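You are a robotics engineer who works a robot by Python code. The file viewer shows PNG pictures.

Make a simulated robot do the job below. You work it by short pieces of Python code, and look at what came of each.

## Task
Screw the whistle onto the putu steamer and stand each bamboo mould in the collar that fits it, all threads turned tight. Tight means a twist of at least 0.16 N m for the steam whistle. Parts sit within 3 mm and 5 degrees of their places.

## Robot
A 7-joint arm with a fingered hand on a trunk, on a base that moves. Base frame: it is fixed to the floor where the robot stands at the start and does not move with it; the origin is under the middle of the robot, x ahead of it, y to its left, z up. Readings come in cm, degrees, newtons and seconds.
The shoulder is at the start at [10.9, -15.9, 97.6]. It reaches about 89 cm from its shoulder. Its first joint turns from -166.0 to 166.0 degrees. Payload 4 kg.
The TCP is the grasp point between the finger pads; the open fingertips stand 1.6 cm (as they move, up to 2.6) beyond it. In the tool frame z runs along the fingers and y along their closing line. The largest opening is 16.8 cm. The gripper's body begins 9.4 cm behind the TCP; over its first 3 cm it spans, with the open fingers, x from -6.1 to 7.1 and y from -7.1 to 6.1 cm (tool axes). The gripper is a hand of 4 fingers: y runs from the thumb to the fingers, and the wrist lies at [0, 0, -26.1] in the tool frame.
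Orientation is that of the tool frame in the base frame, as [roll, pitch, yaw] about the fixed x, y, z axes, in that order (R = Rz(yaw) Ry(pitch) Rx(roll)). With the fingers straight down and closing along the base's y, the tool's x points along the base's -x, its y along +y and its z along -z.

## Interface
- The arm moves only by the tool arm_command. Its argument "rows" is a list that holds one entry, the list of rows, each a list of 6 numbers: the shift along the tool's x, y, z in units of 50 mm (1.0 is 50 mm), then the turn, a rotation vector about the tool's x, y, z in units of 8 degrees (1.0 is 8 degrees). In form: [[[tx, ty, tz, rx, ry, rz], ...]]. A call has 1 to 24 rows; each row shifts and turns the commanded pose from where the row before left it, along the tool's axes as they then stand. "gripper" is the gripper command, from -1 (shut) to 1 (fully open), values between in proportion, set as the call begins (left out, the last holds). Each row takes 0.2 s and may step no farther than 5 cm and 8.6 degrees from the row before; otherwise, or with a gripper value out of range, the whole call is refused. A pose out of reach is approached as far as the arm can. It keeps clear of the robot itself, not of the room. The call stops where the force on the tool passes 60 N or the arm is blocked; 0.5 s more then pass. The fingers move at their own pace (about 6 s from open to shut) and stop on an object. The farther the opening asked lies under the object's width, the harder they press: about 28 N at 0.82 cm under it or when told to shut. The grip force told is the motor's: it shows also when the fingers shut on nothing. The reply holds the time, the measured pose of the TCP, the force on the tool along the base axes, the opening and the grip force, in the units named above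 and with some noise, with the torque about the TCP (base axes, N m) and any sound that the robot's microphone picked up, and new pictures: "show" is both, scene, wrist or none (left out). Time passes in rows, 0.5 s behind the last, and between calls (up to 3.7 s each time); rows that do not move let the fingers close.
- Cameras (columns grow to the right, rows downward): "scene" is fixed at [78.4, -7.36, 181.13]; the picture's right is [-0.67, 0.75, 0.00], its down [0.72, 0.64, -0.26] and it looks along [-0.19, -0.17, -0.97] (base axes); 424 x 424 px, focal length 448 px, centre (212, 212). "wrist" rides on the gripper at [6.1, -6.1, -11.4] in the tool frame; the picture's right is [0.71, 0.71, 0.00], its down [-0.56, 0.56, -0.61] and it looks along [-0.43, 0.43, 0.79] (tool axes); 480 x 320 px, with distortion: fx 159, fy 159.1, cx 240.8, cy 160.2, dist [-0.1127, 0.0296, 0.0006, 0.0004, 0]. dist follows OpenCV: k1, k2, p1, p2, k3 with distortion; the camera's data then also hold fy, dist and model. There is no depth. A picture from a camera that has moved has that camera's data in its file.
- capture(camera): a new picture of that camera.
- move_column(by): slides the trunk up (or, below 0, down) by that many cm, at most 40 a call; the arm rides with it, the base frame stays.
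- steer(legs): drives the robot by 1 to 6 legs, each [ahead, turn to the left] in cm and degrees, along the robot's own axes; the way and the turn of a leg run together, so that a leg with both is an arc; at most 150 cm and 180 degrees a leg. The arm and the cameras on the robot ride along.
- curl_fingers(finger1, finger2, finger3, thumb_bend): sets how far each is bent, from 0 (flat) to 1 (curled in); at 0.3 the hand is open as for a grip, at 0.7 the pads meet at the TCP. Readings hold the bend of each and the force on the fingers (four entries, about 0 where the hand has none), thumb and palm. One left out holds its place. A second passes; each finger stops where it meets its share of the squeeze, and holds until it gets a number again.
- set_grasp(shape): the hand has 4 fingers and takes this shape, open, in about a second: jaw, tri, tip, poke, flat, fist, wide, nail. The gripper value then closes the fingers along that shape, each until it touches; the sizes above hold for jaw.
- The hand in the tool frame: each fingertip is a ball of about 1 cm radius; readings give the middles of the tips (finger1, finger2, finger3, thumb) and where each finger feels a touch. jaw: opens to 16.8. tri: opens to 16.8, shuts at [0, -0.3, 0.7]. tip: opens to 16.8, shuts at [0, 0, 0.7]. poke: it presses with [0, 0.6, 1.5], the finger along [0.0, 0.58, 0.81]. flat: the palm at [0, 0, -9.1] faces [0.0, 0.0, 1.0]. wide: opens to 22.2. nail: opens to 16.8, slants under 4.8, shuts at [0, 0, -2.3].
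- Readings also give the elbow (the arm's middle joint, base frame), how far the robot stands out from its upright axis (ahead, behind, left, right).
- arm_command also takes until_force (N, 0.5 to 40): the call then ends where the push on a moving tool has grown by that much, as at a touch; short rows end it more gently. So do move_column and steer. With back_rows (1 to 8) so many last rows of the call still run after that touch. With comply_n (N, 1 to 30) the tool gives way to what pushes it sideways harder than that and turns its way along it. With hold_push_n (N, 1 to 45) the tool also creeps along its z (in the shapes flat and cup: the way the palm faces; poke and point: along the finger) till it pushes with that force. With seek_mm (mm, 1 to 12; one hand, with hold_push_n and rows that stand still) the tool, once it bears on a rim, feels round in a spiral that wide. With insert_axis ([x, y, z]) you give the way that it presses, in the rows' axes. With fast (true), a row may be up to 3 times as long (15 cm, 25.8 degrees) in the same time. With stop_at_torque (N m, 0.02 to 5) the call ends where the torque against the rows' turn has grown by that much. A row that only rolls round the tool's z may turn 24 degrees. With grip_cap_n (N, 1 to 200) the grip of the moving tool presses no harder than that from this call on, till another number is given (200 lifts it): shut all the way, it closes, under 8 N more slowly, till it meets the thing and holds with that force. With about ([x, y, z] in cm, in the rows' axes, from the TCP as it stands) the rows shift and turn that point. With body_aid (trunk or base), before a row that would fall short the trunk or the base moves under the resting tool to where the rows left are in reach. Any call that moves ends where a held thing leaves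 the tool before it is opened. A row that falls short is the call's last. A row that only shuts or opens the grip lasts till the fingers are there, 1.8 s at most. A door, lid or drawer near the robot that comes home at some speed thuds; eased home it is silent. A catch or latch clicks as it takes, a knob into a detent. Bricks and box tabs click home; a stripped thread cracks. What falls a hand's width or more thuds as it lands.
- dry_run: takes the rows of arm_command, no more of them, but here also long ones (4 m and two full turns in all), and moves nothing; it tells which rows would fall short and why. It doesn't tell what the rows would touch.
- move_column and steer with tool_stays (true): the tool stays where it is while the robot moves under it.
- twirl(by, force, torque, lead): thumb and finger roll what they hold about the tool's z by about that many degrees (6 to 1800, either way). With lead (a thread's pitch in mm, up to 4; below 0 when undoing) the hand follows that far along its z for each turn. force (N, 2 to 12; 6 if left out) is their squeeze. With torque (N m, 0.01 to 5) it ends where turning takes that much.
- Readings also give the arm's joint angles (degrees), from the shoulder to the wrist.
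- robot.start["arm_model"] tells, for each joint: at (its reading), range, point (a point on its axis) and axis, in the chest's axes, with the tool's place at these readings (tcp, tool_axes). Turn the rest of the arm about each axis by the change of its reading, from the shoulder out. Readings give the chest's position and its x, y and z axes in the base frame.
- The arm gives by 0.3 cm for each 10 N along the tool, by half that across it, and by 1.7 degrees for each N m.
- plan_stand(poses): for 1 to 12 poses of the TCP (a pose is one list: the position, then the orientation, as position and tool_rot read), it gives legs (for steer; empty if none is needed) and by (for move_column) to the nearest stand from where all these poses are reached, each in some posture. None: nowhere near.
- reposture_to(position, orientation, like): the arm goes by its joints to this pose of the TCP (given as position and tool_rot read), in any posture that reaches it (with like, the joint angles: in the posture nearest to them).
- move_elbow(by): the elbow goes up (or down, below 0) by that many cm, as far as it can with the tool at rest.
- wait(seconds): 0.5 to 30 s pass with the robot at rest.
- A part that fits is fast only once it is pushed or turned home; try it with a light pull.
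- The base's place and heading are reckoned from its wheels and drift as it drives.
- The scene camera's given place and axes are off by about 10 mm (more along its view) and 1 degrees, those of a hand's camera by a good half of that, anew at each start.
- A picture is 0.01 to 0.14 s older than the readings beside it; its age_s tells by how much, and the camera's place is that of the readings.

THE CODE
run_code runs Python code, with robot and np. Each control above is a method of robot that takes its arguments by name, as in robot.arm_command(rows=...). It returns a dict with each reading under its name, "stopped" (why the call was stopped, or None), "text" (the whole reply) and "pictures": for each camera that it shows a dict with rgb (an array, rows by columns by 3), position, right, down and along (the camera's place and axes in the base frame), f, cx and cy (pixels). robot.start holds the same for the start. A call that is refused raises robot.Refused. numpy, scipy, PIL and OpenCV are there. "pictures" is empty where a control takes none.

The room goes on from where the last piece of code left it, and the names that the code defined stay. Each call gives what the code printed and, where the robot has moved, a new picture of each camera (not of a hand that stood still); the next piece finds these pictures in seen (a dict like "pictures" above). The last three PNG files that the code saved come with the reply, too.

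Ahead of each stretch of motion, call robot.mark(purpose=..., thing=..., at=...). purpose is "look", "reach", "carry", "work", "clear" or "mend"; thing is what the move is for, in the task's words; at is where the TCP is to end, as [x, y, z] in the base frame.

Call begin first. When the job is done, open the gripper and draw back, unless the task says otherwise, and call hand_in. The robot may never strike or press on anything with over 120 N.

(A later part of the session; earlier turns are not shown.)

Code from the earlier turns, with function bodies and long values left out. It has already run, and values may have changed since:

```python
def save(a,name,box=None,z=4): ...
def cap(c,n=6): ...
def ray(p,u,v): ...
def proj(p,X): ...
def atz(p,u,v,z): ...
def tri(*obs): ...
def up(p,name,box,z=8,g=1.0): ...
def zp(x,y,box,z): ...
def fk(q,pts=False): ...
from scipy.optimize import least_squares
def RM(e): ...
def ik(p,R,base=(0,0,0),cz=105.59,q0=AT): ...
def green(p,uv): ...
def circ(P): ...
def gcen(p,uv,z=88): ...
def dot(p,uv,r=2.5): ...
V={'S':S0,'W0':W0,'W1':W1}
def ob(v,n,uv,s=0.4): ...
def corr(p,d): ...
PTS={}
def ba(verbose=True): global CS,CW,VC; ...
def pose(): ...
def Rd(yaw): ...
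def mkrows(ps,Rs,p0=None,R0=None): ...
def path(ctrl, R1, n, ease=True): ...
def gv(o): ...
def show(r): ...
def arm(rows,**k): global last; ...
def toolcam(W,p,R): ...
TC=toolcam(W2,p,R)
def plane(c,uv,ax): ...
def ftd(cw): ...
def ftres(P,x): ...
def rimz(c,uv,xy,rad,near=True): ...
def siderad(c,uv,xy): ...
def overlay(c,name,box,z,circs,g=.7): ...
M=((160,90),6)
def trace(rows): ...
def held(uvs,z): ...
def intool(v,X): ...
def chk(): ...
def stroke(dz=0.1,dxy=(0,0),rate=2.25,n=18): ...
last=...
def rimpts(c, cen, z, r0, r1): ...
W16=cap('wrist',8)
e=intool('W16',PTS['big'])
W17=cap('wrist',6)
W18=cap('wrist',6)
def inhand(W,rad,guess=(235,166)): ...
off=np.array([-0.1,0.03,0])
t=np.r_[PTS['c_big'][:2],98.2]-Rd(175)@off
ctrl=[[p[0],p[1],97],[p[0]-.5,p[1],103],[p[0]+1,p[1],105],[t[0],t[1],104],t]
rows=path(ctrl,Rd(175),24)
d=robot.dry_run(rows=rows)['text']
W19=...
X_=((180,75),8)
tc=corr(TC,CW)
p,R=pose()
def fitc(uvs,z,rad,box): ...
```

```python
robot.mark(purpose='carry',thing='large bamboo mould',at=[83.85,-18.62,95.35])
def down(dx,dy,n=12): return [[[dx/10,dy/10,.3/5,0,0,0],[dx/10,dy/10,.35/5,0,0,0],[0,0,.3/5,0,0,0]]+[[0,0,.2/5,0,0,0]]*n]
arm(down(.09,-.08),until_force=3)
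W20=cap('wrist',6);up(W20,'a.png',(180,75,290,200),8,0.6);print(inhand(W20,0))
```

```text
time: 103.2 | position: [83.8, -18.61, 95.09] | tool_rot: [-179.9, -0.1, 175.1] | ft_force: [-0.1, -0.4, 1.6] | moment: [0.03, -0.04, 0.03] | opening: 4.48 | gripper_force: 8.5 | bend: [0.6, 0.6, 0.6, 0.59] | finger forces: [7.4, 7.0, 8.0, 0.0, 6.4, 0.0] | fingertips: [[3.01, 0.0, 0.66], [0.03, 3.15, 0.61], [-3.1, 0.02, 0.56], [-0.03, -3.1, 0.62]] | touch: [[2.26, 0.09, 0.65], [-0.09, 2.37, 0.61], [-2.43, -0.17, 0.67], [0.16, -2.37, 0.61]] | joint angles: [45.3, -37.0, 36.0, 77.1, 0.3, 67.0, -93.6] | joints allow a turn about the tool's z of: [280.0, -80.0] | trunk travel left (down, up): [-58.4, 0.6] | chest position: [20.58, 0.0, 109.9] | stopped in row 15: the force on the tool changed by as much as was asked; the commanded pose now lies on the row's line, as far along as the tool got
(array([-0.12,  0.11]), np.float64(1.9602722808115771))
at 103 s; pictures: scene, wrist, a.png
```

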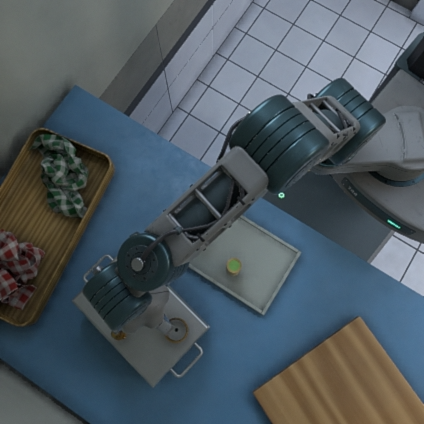

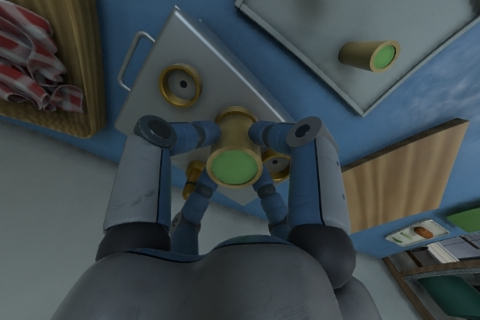

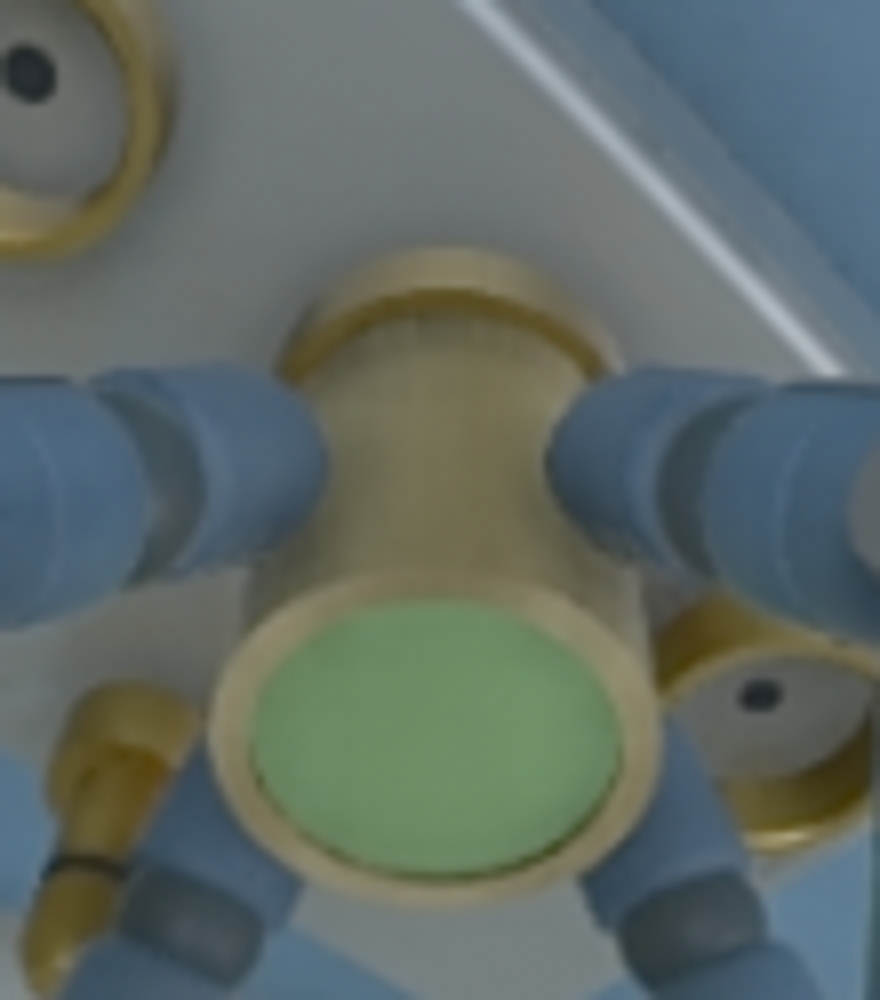

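```python
p,R=pose();m=PTS['mid']
robot.mark(purpose='clear',thing='large bamboo mould',at=[float(p[0]),float(p[1]),100])
arm([[[0]*6]],gripper=gv(5.7))
if max(last['finger forces'])<1:
    p,R=pose();rows=path([[p[0],p[1],102],[p[0],p[1],105],[p[0]-2,p[1],105],[m[0],m[1],102],[m[0],m[1],90.3]],Rd(135),22);trace(rows)
    robot.mark(purpose='reach',thing='middle-sized bamboo mould',at=[float(m[0]),float(m[1]),84.9])
    arm(rows)
W21=cap('wrist',8);V['W21']=W21
ob('W21','mid',gcen(W21,proj(corr(W21,CW),PTS['mid'])[0],86.2),.3)
overlay(corr(W21,CW),'a.png',(120,60,360,250),5,[(*PTS[n][:2],86.4,r) for n,r in[('mid',1.93),('small2',1.53)]]+[(*m[:2],78.8,1.93)])
```

```text
time: 104.2 | position: [83.81, -18.6, 95.07] | tool_rot: [-179.9, -0.2, 175.1] | ft_force: [0.2, 0.2, -0.5] | mean force: [-0.23, -0.28, 0.55] | moment: [-0.04, 0.01, -0.04] | opening: 5.71 | gripper_force: 0.0 | bend: [0.56, 0.57, 0.56, 0.56] | finger forces: [0.1, 0.1, 0.0, 0.0, 0.0, 0.0] | fingertips: [[3.73, 0.0, 0.68], [-0.02, 3.81, 0.68], [-3.85, 0.03, 0.77], [0.02, -3.86, 0.62]] | joint angles: [45.3, -37.0, 36.1, 77.1, 0.3, 67.0, -93.7] | joints allow a turn about the tool's z of: [280.0, -80.0] | trunk travel left (down, up): [-58.4, 0.6] | chest position: [20.59, 0.0, 109.91]
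[ 83.81 -18.6   95.74] 174; [ 83.81 -18.6   96.61] 173; [ 83.8  -18.6   97.61] 172; [ 83.76 -18.6   98.68] 170; [ 83.69 -18.61  99.76] 168; [ 83.52 -18.63 100.77] 167; [ 83.22 -18.68 101.67] 164; [ 82.73 -18.76 102.4 ] 162; [ 81.98 -18.89 102.94] 160; [ 80.93 -19.08 103.25] 157; [ 79.56 -19.34 103.29] 155; [ 77.88 -19.66 103.06] 153; [ 75.95 -20.06 102.54] 150; [ 73.85 -20.49 101.74] 148; [ 71.71 -20.94 100.66] 146; [ 69.69 -21.38  99.34] 144; [ 67.9  -21.76  97.82] 142; [ 66.48 -22.08  96.17] 140; [ 65.46 -22.3   94.48] 138; [ 64.84 -22.44  92.86] 137; [ 64.56 -22.51  91.43] 136; [ 64.49 -22.52  90.3 ] 135; 
time: 109.1 | position: [64.33, -22.73, 90.26] | tool_rot: [-180.0, 0.1, 135.2] | ft_force: [0.0, 1.1, 0.7] | moment: [-0.01, 0.01, 0.0] | opening: 5.78 | gripper_force: 0.0 | bend: [0.56, 0.57, 0.56, 0.56] | finger forces: [0.0, 0.0, 0.0, 0.1, 0.1, 0.0] | fingertips: [[3.83, 0.04, 0.57], [-0.02, 3.81, 0.68], [-3.85, 0.03, 0.77], [0.02, -3.86, 0.62]] | joint angles: [61.2, -46.2, 11.5, 125.8, 0.1, 42.6, -60.1] | joints allow a turn about the tool's z of: [250.0, -110.0] | trunk travel left (down, up): [-58.4, 0.6] | chest position: [20.59, 0.02, 109.88]
  green [ 64.4  -23.05] 1.54 0.018
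at 109 s; pictures: scene, wrist, a.png
```

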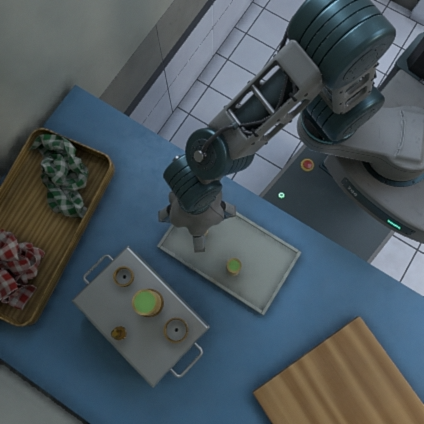

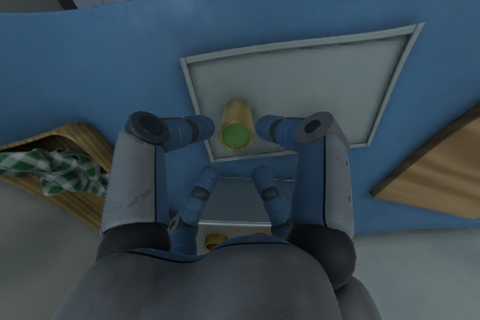

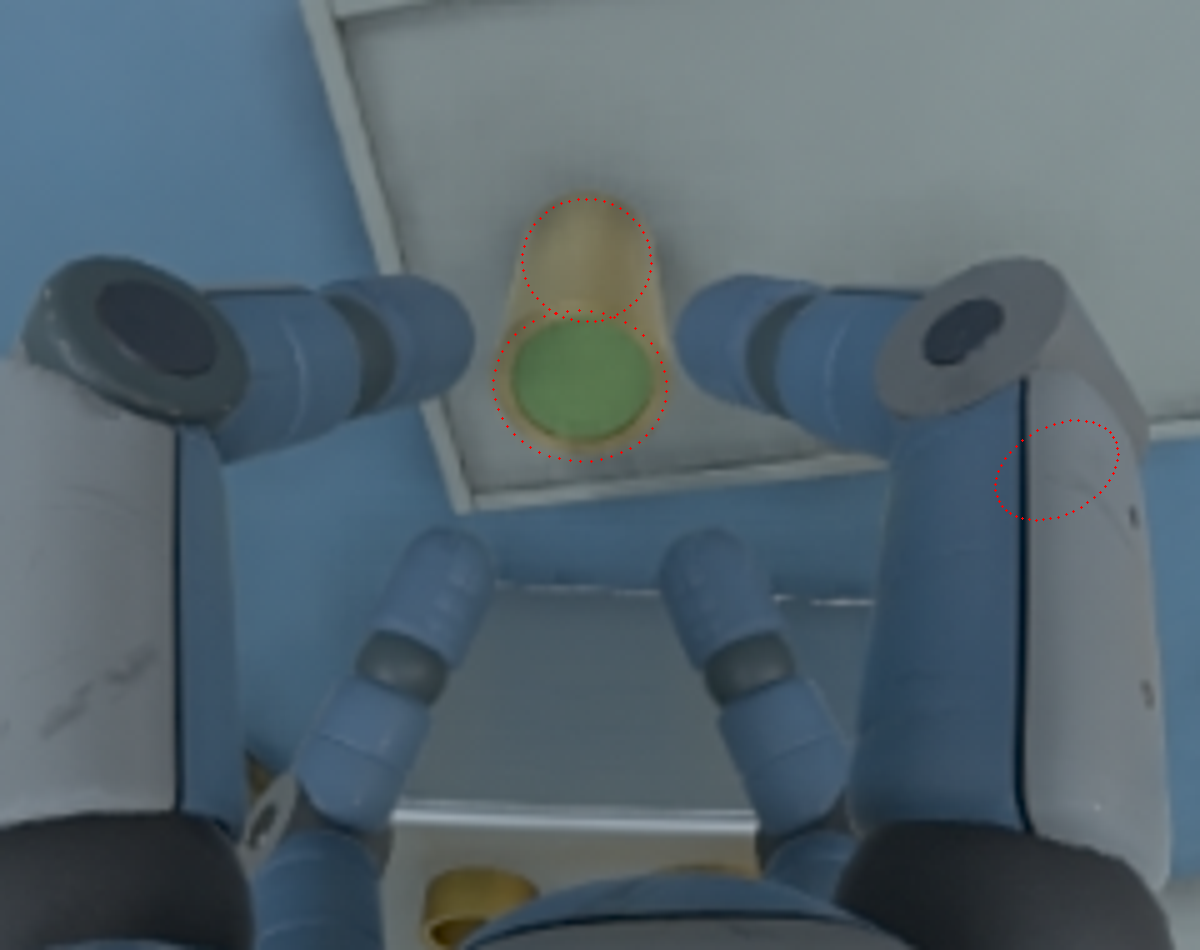

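```python
ba(False);e=intool('W21',PTS['mid']);p,R=pose();t=p+R@e;print(e,t)
robot.mark(purpose='reach',thing='middle-sized bamboo mould',at=[float(t[0]),float(t[1]),84.9])
arm(path([[t[0],t[1],89],[t[0],t[1],87],[t[0],t[1],84.9]],Rd(135),8),until_force=3,gripper=gv(5.0))
if last['stopped'] is None and max(last['finger forces'])<0.6:
    print(inhand(cap('wrist',2),0))
    arm([[[0]*6]*5],gripper=-1,grip_cap_n=8)
W22=cap('wrist',6);P22=pose();up(W22,'a.png',(180,75,290,200),8,0.6);print(inhand(W22,0))
```

```text
[-0.01  0.05  4.08] [ 64.38 -22.71  86.18]
time: 111.8 | position: [64.4, -22.56, 84.89] | tool_rot: [-180.0, 0.1, 135.2] | ft_force: [-0.5, -0.6, -0.1] | moment: [0.0, -0.02, 0.0] | opening: 5.08 | gripper_force: 0.1 | bend: [0.58, 0.58, 0.58, 0.58] | finger forces: [0.0, 0.1, 0.0, 0.1, 0.0, 0.0] | fingertips: [[3.43, 0.0, 0.7], [0.03, 3.39, 0.64], [-3.44, 0.01, 0.57], [0.01, -3.55, 0.58]] | joint angles: [60.6, -45.5, 20.4, 127.4, 0.1, 32.1, -60.3] | joints allow a turn about the tool's z of: [250.0, -110.0] | trunk travel left (down, up): [-58.4, 0.6] | chest position: [20.57, 0.0, 109.88]
(array([ 0.11, -0.08]), np.float64(1.543824704799525))
time: 113.8 | position: [64.4, -22.58, 84.87] | tool_rot: [-180.0, 0.1, 135.2] | ft_force: [0.2, -0.1, -0.1] | mean force: [-0.01, -0.03, 0.23] | moment: [0.02, -0.01, -0.02] | opening: 3.79 | gripper_force: 5.3 | bend: [0.62, 0.62, 0.61, 0.61] | finger forces: [5.2, 4.2, 4.3, 0.1, 4.2, 0.0] | fingertips: [[2.58, 0.03, 0.62], [0.01, 2.76, 0.59], [-2.79, 0.01, 0.55], [0.02, -2.75, 0.66]] | touch: [[1.89, 0.13, 0.69], [-0.03, 1.93, 0.5], [-2.06, -0.1, 0.63], [0.05, -1.94, 0.62]] | joint angles: [60.6, -45.5, 20.4, 127.4, 0.1, 32.1, -60.3] | joints allow a turn about the tool's z of: [250.0, -110.0] | trunk travel left (down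, up): [-58.4, 0.6] | chest position: [20.58, 0.0, 109.88]
(array([-0.17,  0.14]), np.float64(1.5313237199986371))
at 114 s; pictures: scene, wrist, a.png
```

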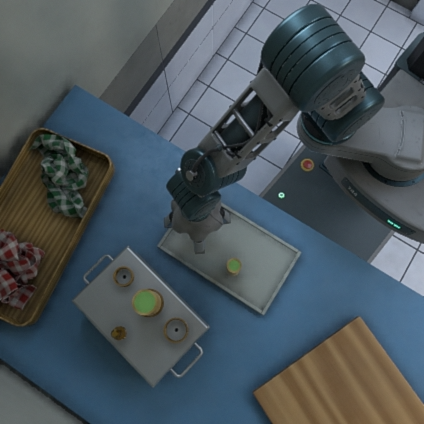

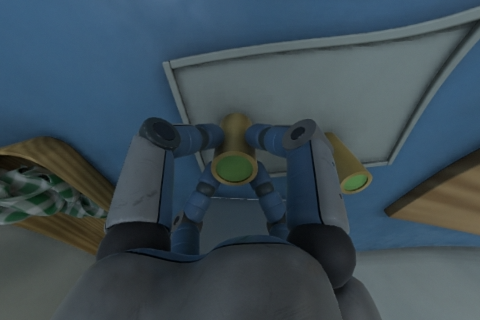

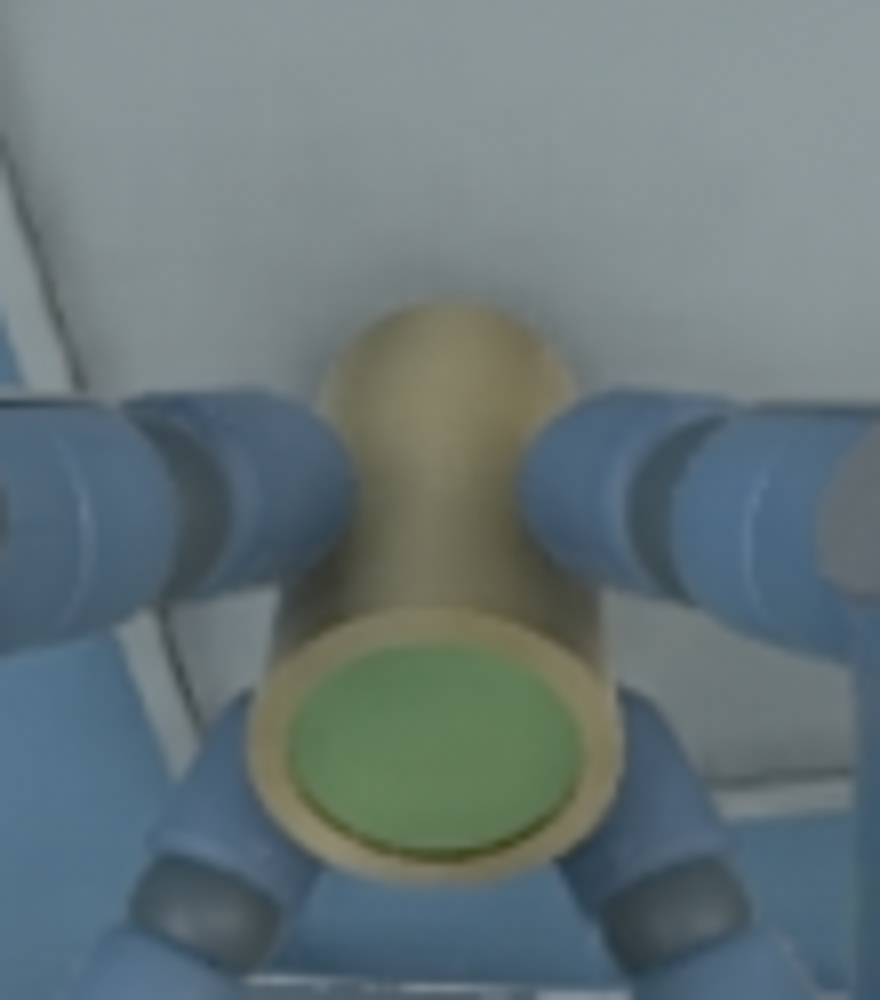

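```python
p,R=pose();t=np.r_[PTS['c_mid'][:2],97.9]
ctrl=[[p[0],p[1],95],[p[0],p[1],102],[p[0]+6,p[1]+7,104],[t[0]-1,t[1],103],t]
rows=path(ctrl,Rd(133),24);d=robot.dry_run(rows=rows)['text'];print(d);trace(rows)
if d.startswith('every'):
    robot.mark(purpose='carry',thing='middle-sized bamboo mould',at=[float(t[0]),float(t[1]),95.1])
    arm(rows)
    W23=cap('wrist',8);P23=pose();up(W23,'a.png',(180,75,290,200),8,0.6);print(inhand(W23,0))
```

```text
every row is in reach
fingertips at the last pose, as now bent (base frame): [[82.7, -9.2, 97.2], [86.5, -9.2, 97.3], [86.3, -13.2, 97.3], [82.4, -12.9, 97.3]]
[ 64.4  -22.58  85.77] 135; [ 64.4  -22.58  86.94] 135; [ 64.42 -22.56  88.33] 135; [ 64.47 -22.51  89.89] 135; [ 64.57 -22.4   91.54] 135; [ 64.77 -22.21  93.22] 135; [ 65.1  -21.9   94.88] 135; [ 65.59 -21.46  96.45] 135; [ 66.3  -20.86  97.89] 134; [ 67.24 -20.11  99.15] 134; [ 68.43 -19.23 100.2 ] 134; [ 69.85 -18.23 101.02] 134; [ 71.47 -17.17 101.61] 134; [ 73.24 -16.09 101.96] 134; [ 75.08 -15.04 102.09] 134; [ 76.92 -14.06 102.  ] 134; [ 78.67 -13.21 101.73] 134; [ 80.23 -12.5  101.31] 133; [ 81.56 -11.95 100.77] 133; [ 82.61 -11.55 100.16] 133; [ 83.38 -11.29  99.52] 133; [ 83.87 -11.14  98.9 ] 133; [ 84.15 -11.08  98.34] 133; [ 84.28 -11.06  97.9 ] 133; 
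time: 119.1 | position: [84.48, -11.11, 97.89] | tool_rot: [-179.9, 0.0, 133.0] | ft_force: [-0.1, 0.2, -0.5] | moment: [0.01, 0.01, 0.04] | opening: 3.75 | gripper_force: 7.8 | bend: [0.62, 0.62, 0.62, 0.61] | finger forces: [7.5, 6.1, 6.9, 0.0, 5.4, 0.1] | fingertips: [[2.48, -0.04, 0.52], [0.01, 2.66, 0.57], [-2.71, -0.07, 0.56], [0.02, -2.75, 0.66]] | touch: [[1.95, -0.02, 0.7], [0.0, 1.97, 0.64], [-1.95, 0.08, 0.59], [0.05, -1.92, 0.6]] | joint angles: [34.3, -32.2, 30.0, 81.1, 0.4, 69.1, -45.4] | joints allow a turn about the tool's z of: [230.0, -130.0] | trunk travel left (down, up): [-58.4, 0.6] | chest position: [20.59, 0.0, 109.88]
(array([-0.18,  0.12]), np.float64(1.522480940348738))
at 119 s; pictures: scene, wrist, a.png
```

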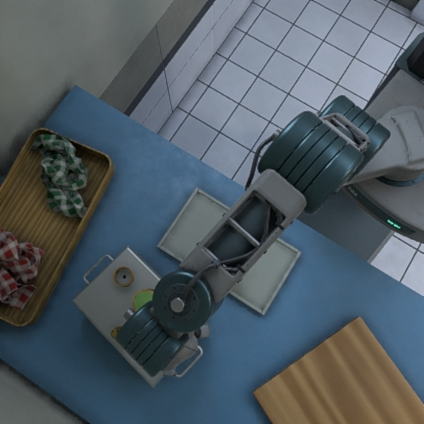

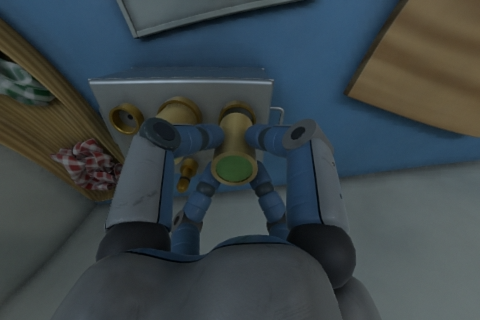

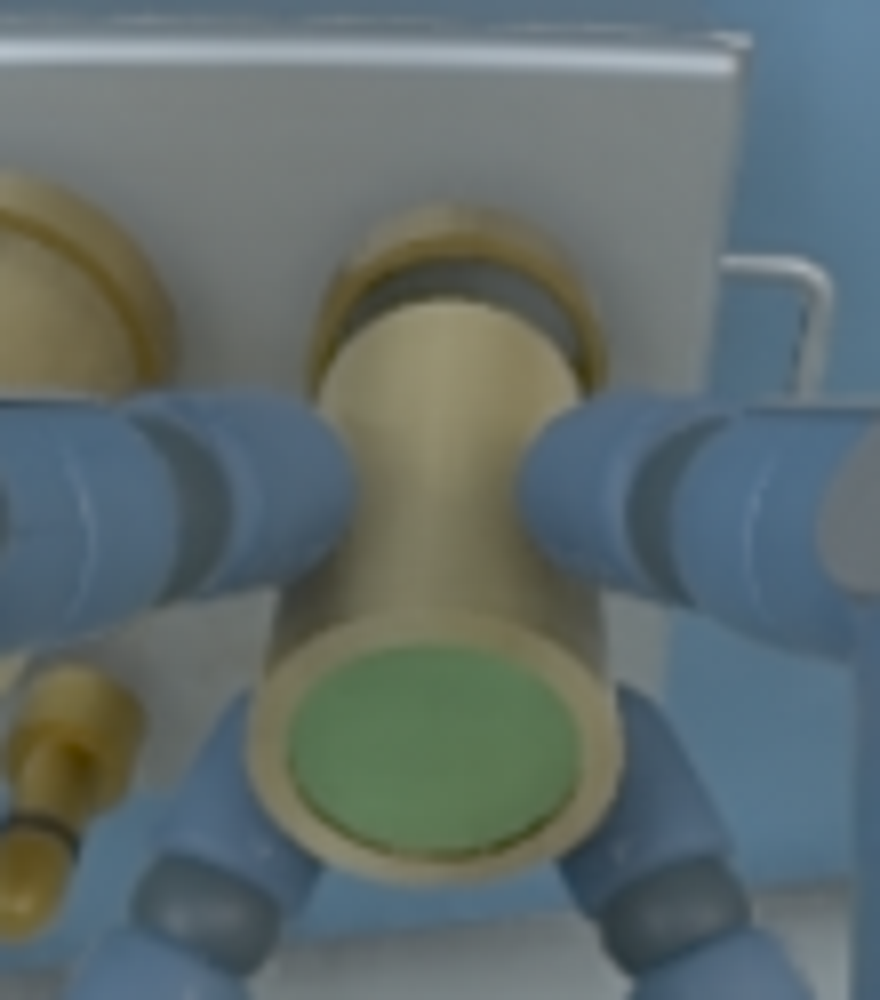

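```python
tc=corr(TC,CW);p,R=pose()
print('mould bottom',fitc([(450,299),(360,333),(542,333),(322,390),(580,390)],6.05,1.9,X_))
print('big bottom was',fitc([(445,274),(350,312),(550,312),(303,375),(598,372)],6.05,2.3,X_))
print('top',fitc([(248,750),(623,750),(436,612),(436,886)],-1.5,1.93,X_))
print('collar inner',fitc([(460,258),(370,292),(548,295),(335,350),(583,355)],p[2]-90.56,2.03,X_))
print('collar outer',fitc([(458,234),(308,372),(607,375)],p[2]-90.56,2.43,X_))
print(R.T@(np.r_[PTS['c_mid'][:2],90.56]-p))
```

```text
mould bottom (array([ 0.1, -0.1]), np.float64(0.05))
big bottom was (array([ 0.05, -0.04]), np.float64(0.029))
top (array([-0.09,  0.07]), np.float64(0.029))
collar inner (array([ 0.15, -0.02]), np.float64(0.009))
collar outer (array([ 0.12, -0.02]), np.float64(0.02))
[ 0.17 -0.1   7.33]
at 119 s; pictures: none, as the robot has not moved
```

```python
robot.mark(purpose='carry',thing='middle-sized bamboo mould',at=[84.4,-11.05,95.1])
arm(down(.05,.06),until_force=3)
W24=cap('wrist',6);up(W24,'a.png',(180,75,290,200),8,0.6);print(inhand(W24,0))
```

```text
time: 121.2 | position: [84.33, -11.01, 96.33] | tool_rot: [-179.8, 0.0, 133.0] | ft_force: [0.6, 0.7, -0.8] | moment: [-0.02, 0.03, 0.01] | opening: 3.75 | gripper_force: 8.2 | bend: [0.62, 0.62, 0.62, 0.61] | finger forces: [7.8, 5.9, 7.0, 0.0, 5.7, 0.0] | fingertips: [[2.48, -0.04, 0.52], [0.01, 2.66, 0.57], [-2.71, -0.07, 0.56], [0.02, -2.75, 0.66]] | touch: [[1.83, 0.09, 0.7], [0.02, 1.98, 0.62], [-2.0, 0.01, 0.64], [0.14, -1.93, 0.61]] | joint angles: [34.4, -32.5, 30.9, 82.6, 0.3, 66.7, -45.2] | joints allow a turn about the tool's z of: [230.0, -130.0] | trunk travel left (down, up): [-58.4, 0.6] | chest position: [20.59, 0.0, 109.88] | stopped in row 8: the force on the tool changed by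 as much as was asked; the commanded pose now lies on the row's line, as far along as the tool got
(array([-0.18,  0.13]), np.float64(1.5146213555233337))
at 121 s; pictures: scene, wrist, a.png
```

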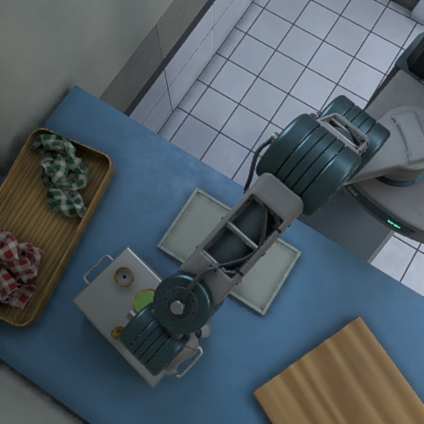

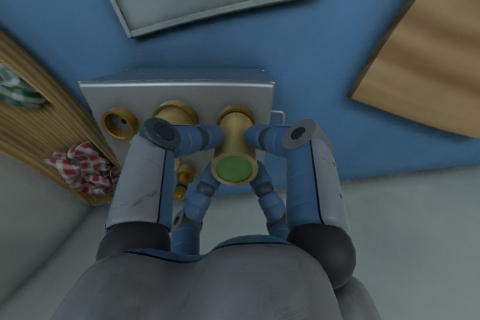

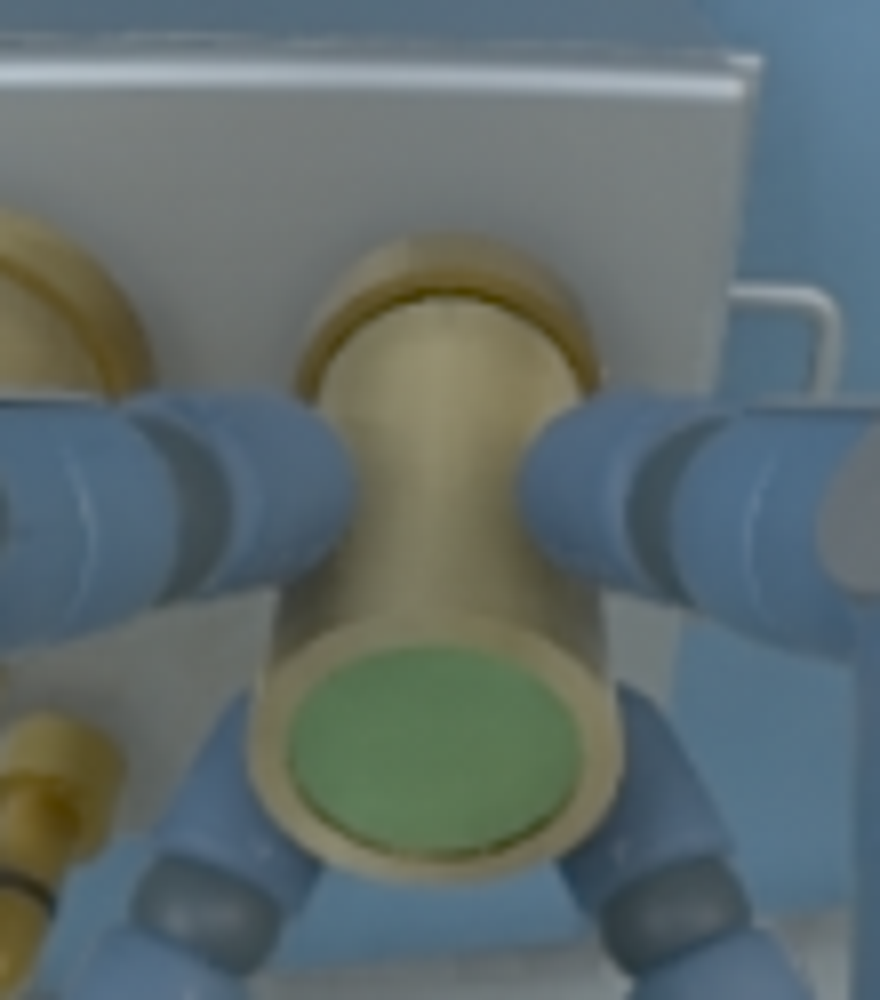

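```python
robot.mark(purpose='carry',thing='middle-sized bamboo mould',at=[84.3,-11.03,95.1])
arm([[[.02/5,-.02/5,.15/5,0,0,0]]*3+[[0,0,.2/5,0,0,0]]*7],until_force=3.5)
W24=cap('wrist',6);up(W24,'a.png',(180,75,290,200),8,0.6);print(inhand(W24,0))
```

```text
time: 123.7 | position: [84.22, -11.02, 94.94] | tool_rot: [-179.9, 0.1, 133.0] | ft_force: [-0.3, -0.6, 1.4] | moment: [0.02, -0.02, 0.0] | opening: 3.81 | gripper_force: 8.4 | bend: [0.62, 0.62, 0.62, 0.61] | finger forces: [8.0, 6.6, 7.8, 0.0, 5.7, 0.0] | fingertips: [[2.48, -0.04, 0.52], [0.01, 2.66, 0.57], [-2.71, -0.07, 0.56], [0.02, -2.75, 0.66]] | touch: [[1.91, 0.07, 0.75], [-0.03, 1.95, 0.61], [-1.92, -0.06, 0.58], [-0.02, -1.88, 0.59]] | joint angles: [34.7, -32.8, 31.7, 84.2, 0.3, 64.2, -45.1] | joints allow a turn about the tool's z of: [230.0, -130.0] | trunk travel left (down, up): [-58.4, 0.6] | chest position: [20.57, 0.0, 109.88] | stopped in row 10: the force on the tool changed by as much as was asked; the commanded pose now lies on the row's line, as far along as the tool got
(array([-0.16,  0.12]), np.float64(1.533629373280162))
at 124 s; pictures: scene, wrist, a.png
```

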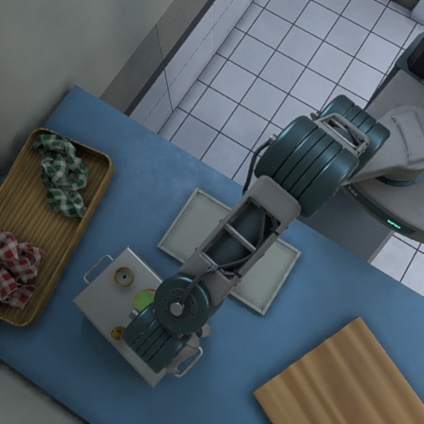

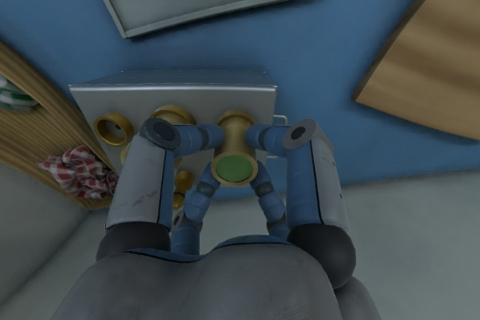

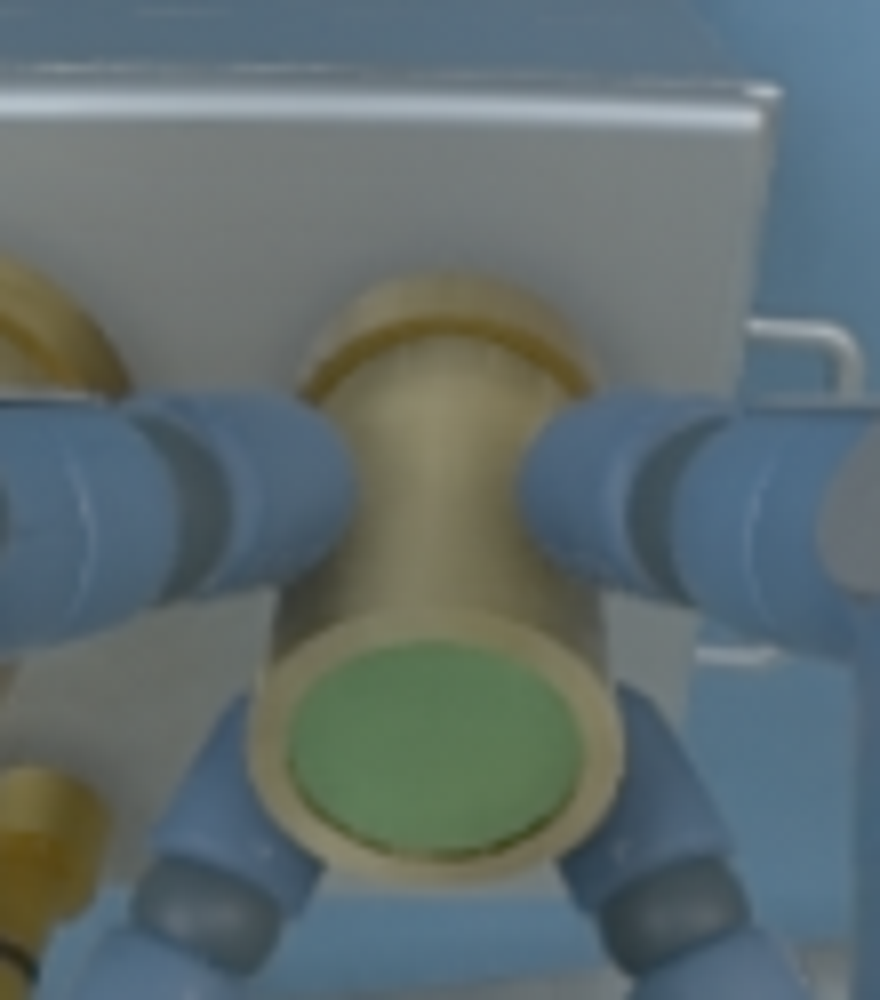

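```python
p,R=pose();m=PTS['small2']
robot.mark(purpose='clear',thing='middle-sized bamboo mould',at=[float(p[0]),float(p[1]),100])
arm([[[0]*6]],gripper=gv(5.0))
if max(last['finger forces'])<1:
    p,R=pose();rows=path([[p[0],p[1],102],[p[0],p[1],105],[p[0]-2,p[1],105],[m[0],m[1],102],[m[0],m[1],90.3]],Rd(133),22)
    robot.mark(purpose='reach',thing='small bamboo mould',at=[float(m[0]),float(m[1]),84.9])
    arm(rows)
W25=cap('wrist',8)
overlay(corr(W25,CW),'a.png',(120,60,360,250),5,[(*m[:2],86.4,1.53),(*m[:2],78.8,1.53)])
```

```text
time: 124.7 | position: [84.24, -11.01, 94.92] | tool_rot: [-179.9, 0.1, 133.0] | ft_force: [1.0, 0.5, -0.4] | mean force: [-0.44, 0.2, 0.65] | moment: [0.01, -0.05, -0.02] | opening: 5.18 | gripper_force: 0.0 | bend: [0.58, 0.58, 0.58, 0.57] | finger forces: [0.0, 0.1, 0.0, 0.0, 0.1, 0.1] | fingertips: [[3.49, -0.02, 0.64], [-0.04, 3.42, 0.54], [-3.41, -0.01, 0.75], [0.05, -3.49, 0.59]] | joint angles: [34.7, -32.8, 31.7, 84.2, 0.3, 64.2, -45.1] | joints allow a turn about the tool's z of: [230.0, -130.0] | trunk travel left (down, up): [-58.4, 0.6] | chest position: [20.59, 0.0, 109.88]
time: 129.5 | position: [66.73, -10.68, 90.25] | tool_rot: [-179.8, 0.0, 133.0] | ft_force: [0.5, 0.0, 0.1] | moment: [-0.03, 0.0, 0.01] | opening: 5.17 | gripper_force: 0.1 | bend: [0.58, 0.58, 0.58, 0.57] | finger forces: [0.1, 0.1, 0.0, 0.1, 0.1, 0.1] | fingertips: [[3.52, -0.01, 0.59], [-0.04, 3.42, 0.54], [-3.41, -0.01, 0.75], [0.05, -3.49, 0.59]] | joint angles: [43.6, -45.4, 6.7, 132.1, 0.1, 41.5, -41.3] | joints allow a turn about the tool's z of: [230.0, -130.0] | trunk travel left (down, up): [-58.4, 0.6] | chest position: [20.58, 0.0, 109.88]
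at 130 s; pictures: scene, wrist, a.png
```

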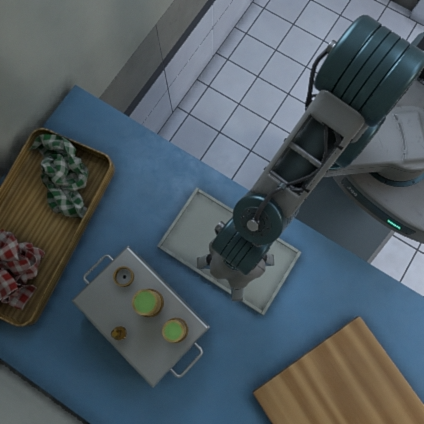

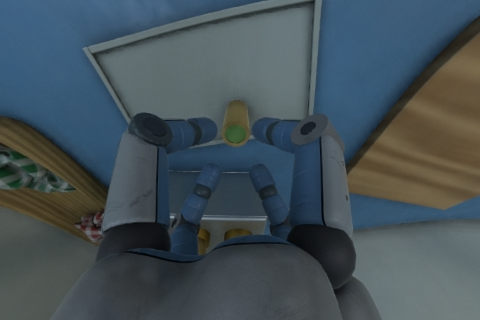

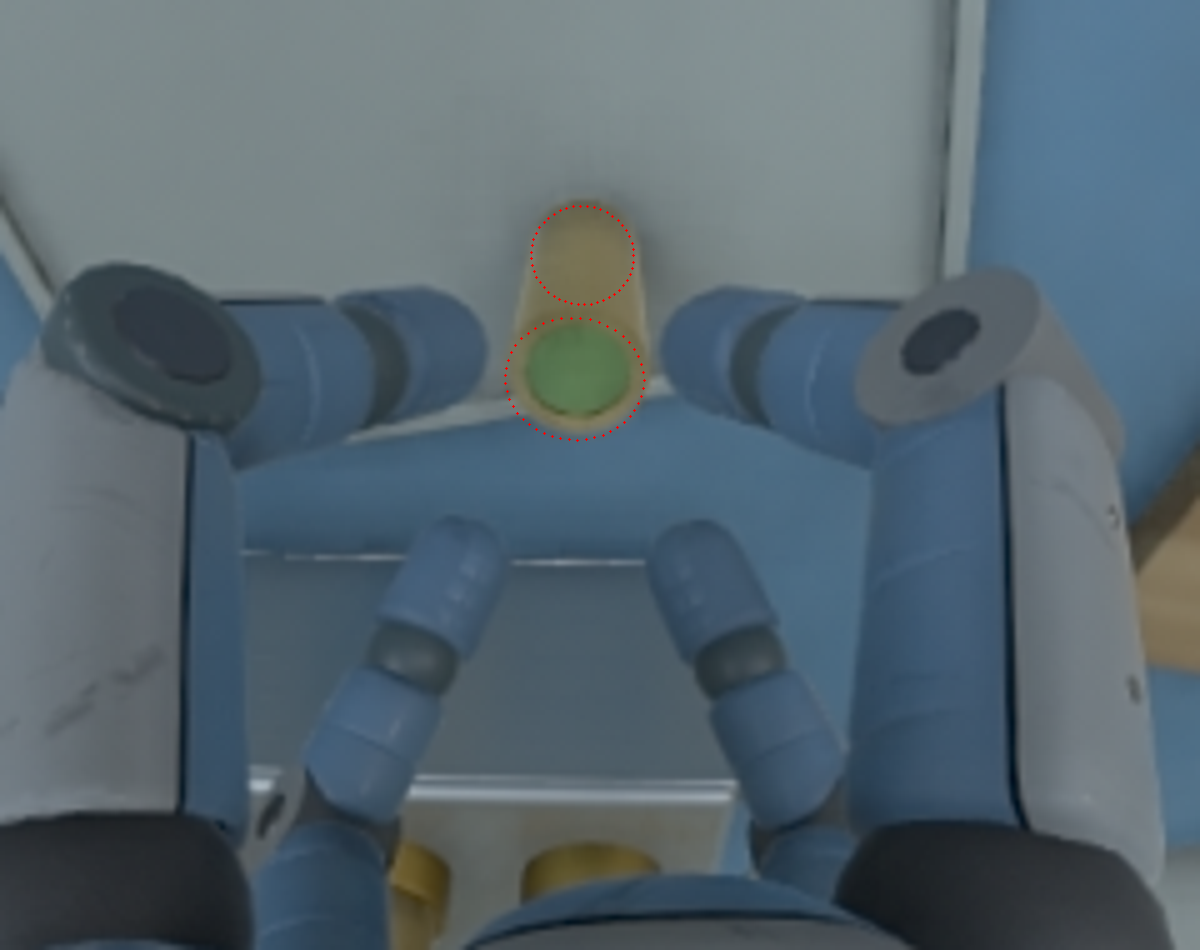

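```python
tc=corr(TC,CW);p,R=pose()
c0,r0,_=circ([atz(tc,*q,p[2]-86.2) for q in green(W25,(235,134))]);e=c0-[-.14,.1];print(c0,r0)
t=p+R@np.r_[e,p[2]-84.9];print(t)
robot.mark(purpose='reach',thing='small bamboo mould',at=[float(t[0]),float(t[1]),84.9])
arm(path([[t[0],t[1],89],[t[0],t[1],87],[t[0],t[1],84.9]],R,8),until_force=3,gripper=gv(4.2))
if last['stopped'] is None and max(last['finger forces'])<0.6:
    print(inhand(cap('wrist',2),0))
    arm([[[0]*6]*5],gripper=-1,grip_cap_n=8)
W26=cap('wrist',6);P26=pose();up(W26,'a.png',(180,75,290,200),8,0.6);print(inhand(W26,0))
```

```text
[ 0.14 -0.22] 1.1407660284488732
[ 66.29 -10.7   84.9 ]
time: 132.3 | position: [66.13, -10.68, 85.0] | tool_rot: [-179.9, 0.1, 133.0] | ft_force: [0.6, 0.2, -0.4] | moment: [-0.01, -0.02, -0.02] | opening: 4.19 | gripper_force: 0.1 | bend: [0.6, 0.6, 0.6, 0.6] | finger forces: [0.0, 0.0, 0.0, 0.1, 0.1, 0.0] | fingertips: [[3.07, 0.0, 0.74], [0.06, 2.99, 0.77], [-2.96, -0.03, 0.67], [0.05, -3.07, 0.67]] | joint angles: [43.3, -45.0, 15.4, 135.2, 0.1, 29.6, -41.3] | joints allow a turn about the tool's z of: [240.0, -130.0] | trunk travel left (down, up): [-58.4, 0.6] | chest position: [20.57, 0.0, 109.88]
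(array([-0.13,  0.08]), np.float64(1.1378768821099634))
time: 134.2 | position: [66.14, -10.69, 84.96] | tool_rot: [-179.9, 0.1, 133.0] | ft_force: [-0.5, 0.5, 0.0] | mean force: [-0.03, -0.06, 0.05] | moment: [0.02, 0.05, -0.04] | opening: 2.76 | gripper_force: 8.3 | bend: [0.64, 0.63, 0.64, 0.64] | finger forces: [6.5, 7.0, 6.4, 0.0, 7.4, 0.0] | fingertips: [[2.32, 0.05, 0.68], [0.01, 2.42, 0.63], [-2.24, 0.06, 0.68], [-0.02, -2.22, 0.56]] | touch: [[1.58, -0.04, 0.57], [0.1, 1.75, 0.67], [-1.59, 0.11, 0.73], [-0.12, -1.48, 0.63]] | joint angles: [43.3, -45.0, 15.5, 135.2, 0.1, 29.5, -41.3] | joints allow a turn about the tool's z of: [240.0, -130.0] | trunk travel left (down, up): [-58.4, 0.6] | chest position: [20.58, 0.0, 109.88]
(array([-0.04,  0.11]), np.float64(1.1456156763765795))
at 134 s; pictures: scene, wrist, a.png
```

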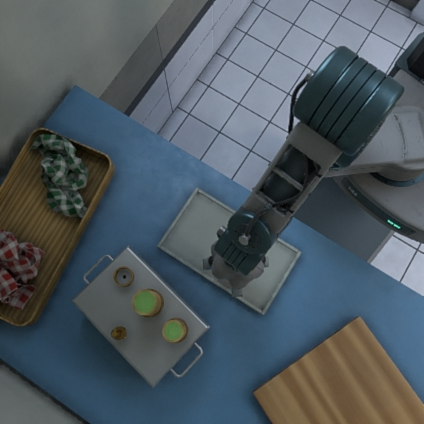

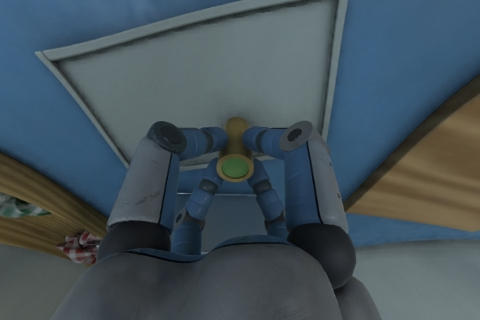

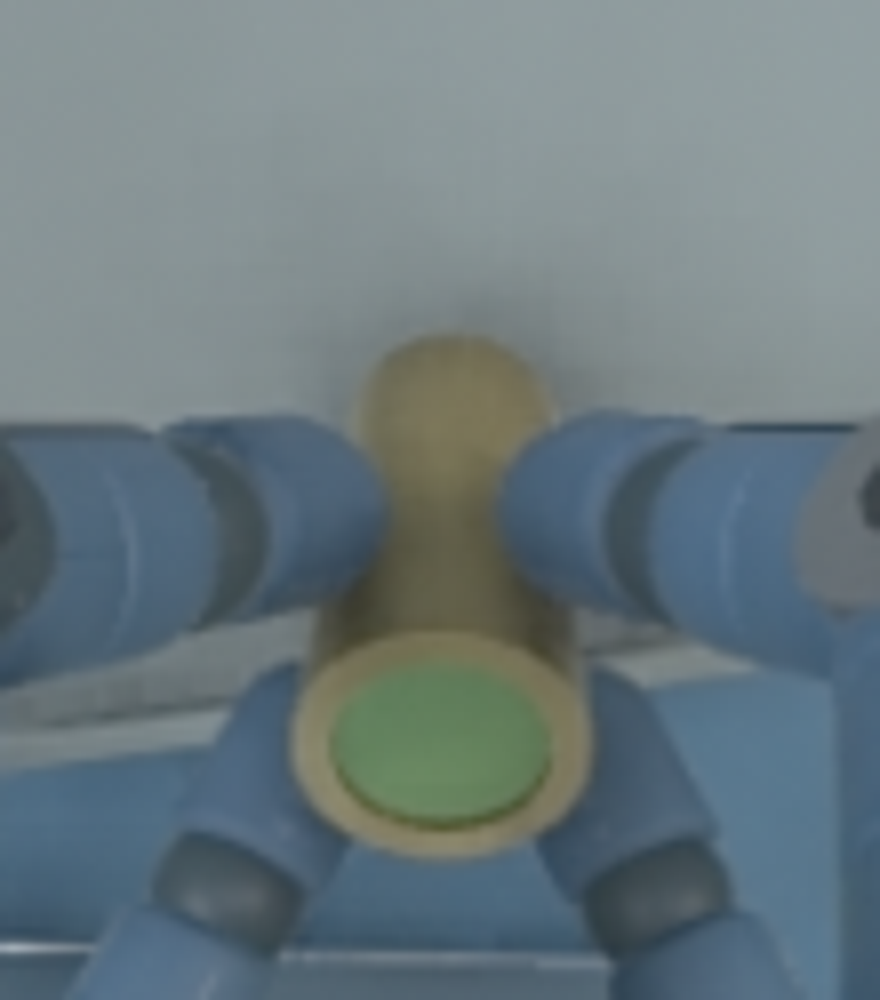

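```python
p,R=pose();t=np.r_[PTS['c_small'][:2]-[.15,0],98.0]
ctrl=[[p[0],p[1],95],[p[0],p[1]-2,102],[p[0]+4,p[1]-13,104],[t[0]-1.5,t[1],103],t]
rows=path(ctrl,Rd(133),24);d=robot.dry_run(rows=rows)['text'];print(d);trace(rows)
if d.startswith('every'):
    robot.mark(purpose='carry',thing='small bamboo mould',at=[float(t[0]),float(t[1]),95.1])
    arm(rows)
    W27=cap('wrist',8);P27=pose();up(W27,'a.png',(205,90,270,140),14,0.6);print(inhand(W27,0))
```

```text
every row is in reach
fingertips at the last pose, as now bent (base frame): [[81.7, -24.5, 97.4], [85.0, -24.5, 97.3], [84.8, -27.9, 97.3], [81.7, -27.7, 97.4]]
[ 66.14 -10.7   85.85] 133; [ 66.14 -10.73  87.01] 133; [ 66.15 -10.82  88.4 ] 133; [ 66.19 -10.99  89.94] 133; [ 66.26 -11.28  91.58] 133; [ 66.4  -11.73  93.26] 133; [ 66.64 -12.37  94.9 ] 133; [ 67.01 -13.22  96.47] 133; [ 67.55 -14.26  97.9 ] 133; [ 68.28 -15.49  99.15] 133; [ 69.22 -16.84 100.2 ] 133; [ 70.36 -18.27 101.03] 133; [ 71.69 -19.71 101.62] 133; [ 73.16 -21.09 101.97] 133; [ 74.73 -22.34 102.1 ] 133; [ 76.32 -23.42 102.02] 133; [ 77.85 -24.31 101.76] 133; [ 79.26 -24.99 101.35] 133; [ 80.49 -25.48 100.82] 133; [ 81.48 -25.8  100.22] 133; [ 82.23 -25.99  99.59] 133; [ 82.74 -26.09  98.98] 133; [ 83.06 -26.13  98.43] 133; [ 83.22 -26.13  98.  ] 133; 
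time: 139.5 | position: [83.21, -26.23, 97.92] | tool_rot: [179.8, 0.0, 133.0] | ft_force: [-0.2, 0.8, -1.0] | moment: [0.02, -0.02, -0.03] | opening: 2.81 | gripper_force: 8.0 | bend: [0.64, 0.63, 0.64, 0.64] | finger forces: [6.5, 7.9, 6.7, 0.1, 7.6, 0.0] | fingertips: [[2.32, 0.05, 0.68], [0.0, 2.43, 0.6], [-2.31, 0.01, 0.6], [-0.02, -2.22, 0.56]] | touch: [[1.58, 0.04, 0.55], [0.04, 1.77, 0.66], [-1.61, 0.15, 0.59], [-0.11, -1.44, 0.59]] | joint angles: [42.2, -23.3, 36.2, 70.8, -0.5, 72.9, -61.4] | joints allow a turn about the tool's z of: [240.0, -180.0] | trunk travel left (down, up): [-58.4, 0.6] | chest position: [20.6, -0.01, 109.89]
(array([-0.03,  0.09]), np.float64(1.1431935664821038))
at 139 s; pictures: scene, wrist, a.png
```

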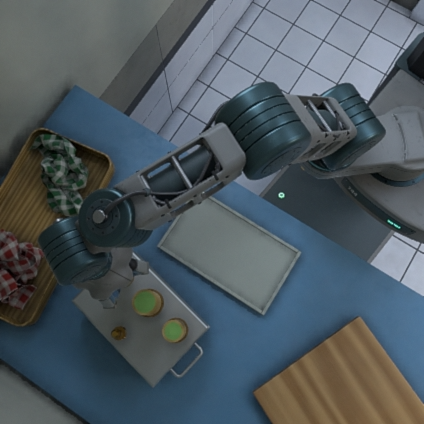

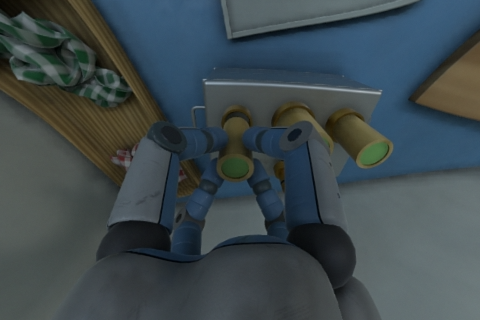

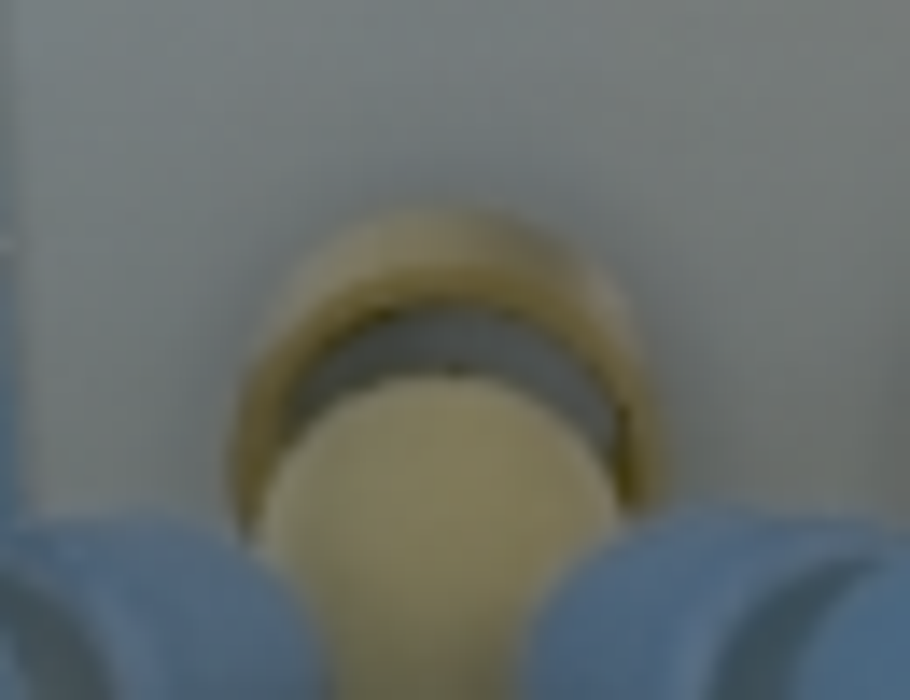

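```python
tc=corr(TC,CW);p,R=pose();X2=((205,90),14)
a=fitc([(442,374),(320,420),(565,422),(268,500),(615,500)],6.15,1.5,X2)
b_=fitc([(447,303),(330,348),(570,350),(274,440),(624,440)],p[2]-90.56,1.62,X2)
e=b_[0]-a[0]+[.02,-.02];print(a,b_,e,R.T@(np.r_[PTS['c_small'][:2],90.56]-p))
if np.linalg.norm(e)<0.35:
    robot.mark(purpose='carry',thing='small bamboo mould',at=[83.25,-26.2,95.1])
    arm(down(float(e[0]),float(e[1]),13),until_force=3.5)
W28=cap('wrist',6);up(W28,'a.png',(180,75,290,200),8,0.6);print(inhand(W28,0))
```

```text
(array([-0.02,  0.05]), np.float64(0.025)) (array([0.02, 0.07]), np.float64(0.01)) [ 0.06 -0.  ] [-0.04  0.16  7.36]
time: 143.0 | position: [83.21, -26.11, 95.05] | tool_rot: [179.9, 0.0, 133.0] | ft_force: [-0.9, 0.1, 0.5] | moment: [-0.01, 0.04, -0.01] | opening: 2.8 | gripper_force: 7.9 | bend: [0.64, 0.63, 0.64, 0.64] | finger forces: [7.5, 8.0, 7.2, 0.0, 7.3, 0.1] | fingertips: [[2.32, 0.05, 0.68], [0.0, 2.43, 0.6], [-2.31, 0.01, 0.6], [-0.02, -2.22, 0.56]] | touch: [[1.67, -0.1, 0.59], [0.1, 1.69, 0.62], [-1.63, 0.1, 0.66], [-0.08, -1.49, 0.62]] | joint angles: [42.6, -23.9, 37.9, 73.8, -0.3, 68.2, -61.3] | joints allow a turn about the tool's z of: [240.0, -110.0] | trunk travel left (down, up): [-58.4, 0.6] | chest position: [20.57, 0.0, 109.88] | stopped in row 15: the force on the tool changed by as much as was asked; the commanded pose now lies on the row's line, as far along as the tool got
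(array([-0.06,  0.11]), np.float64(1.1373268068292144))
at 143 s; pictures: scene, wrist, a.png
```

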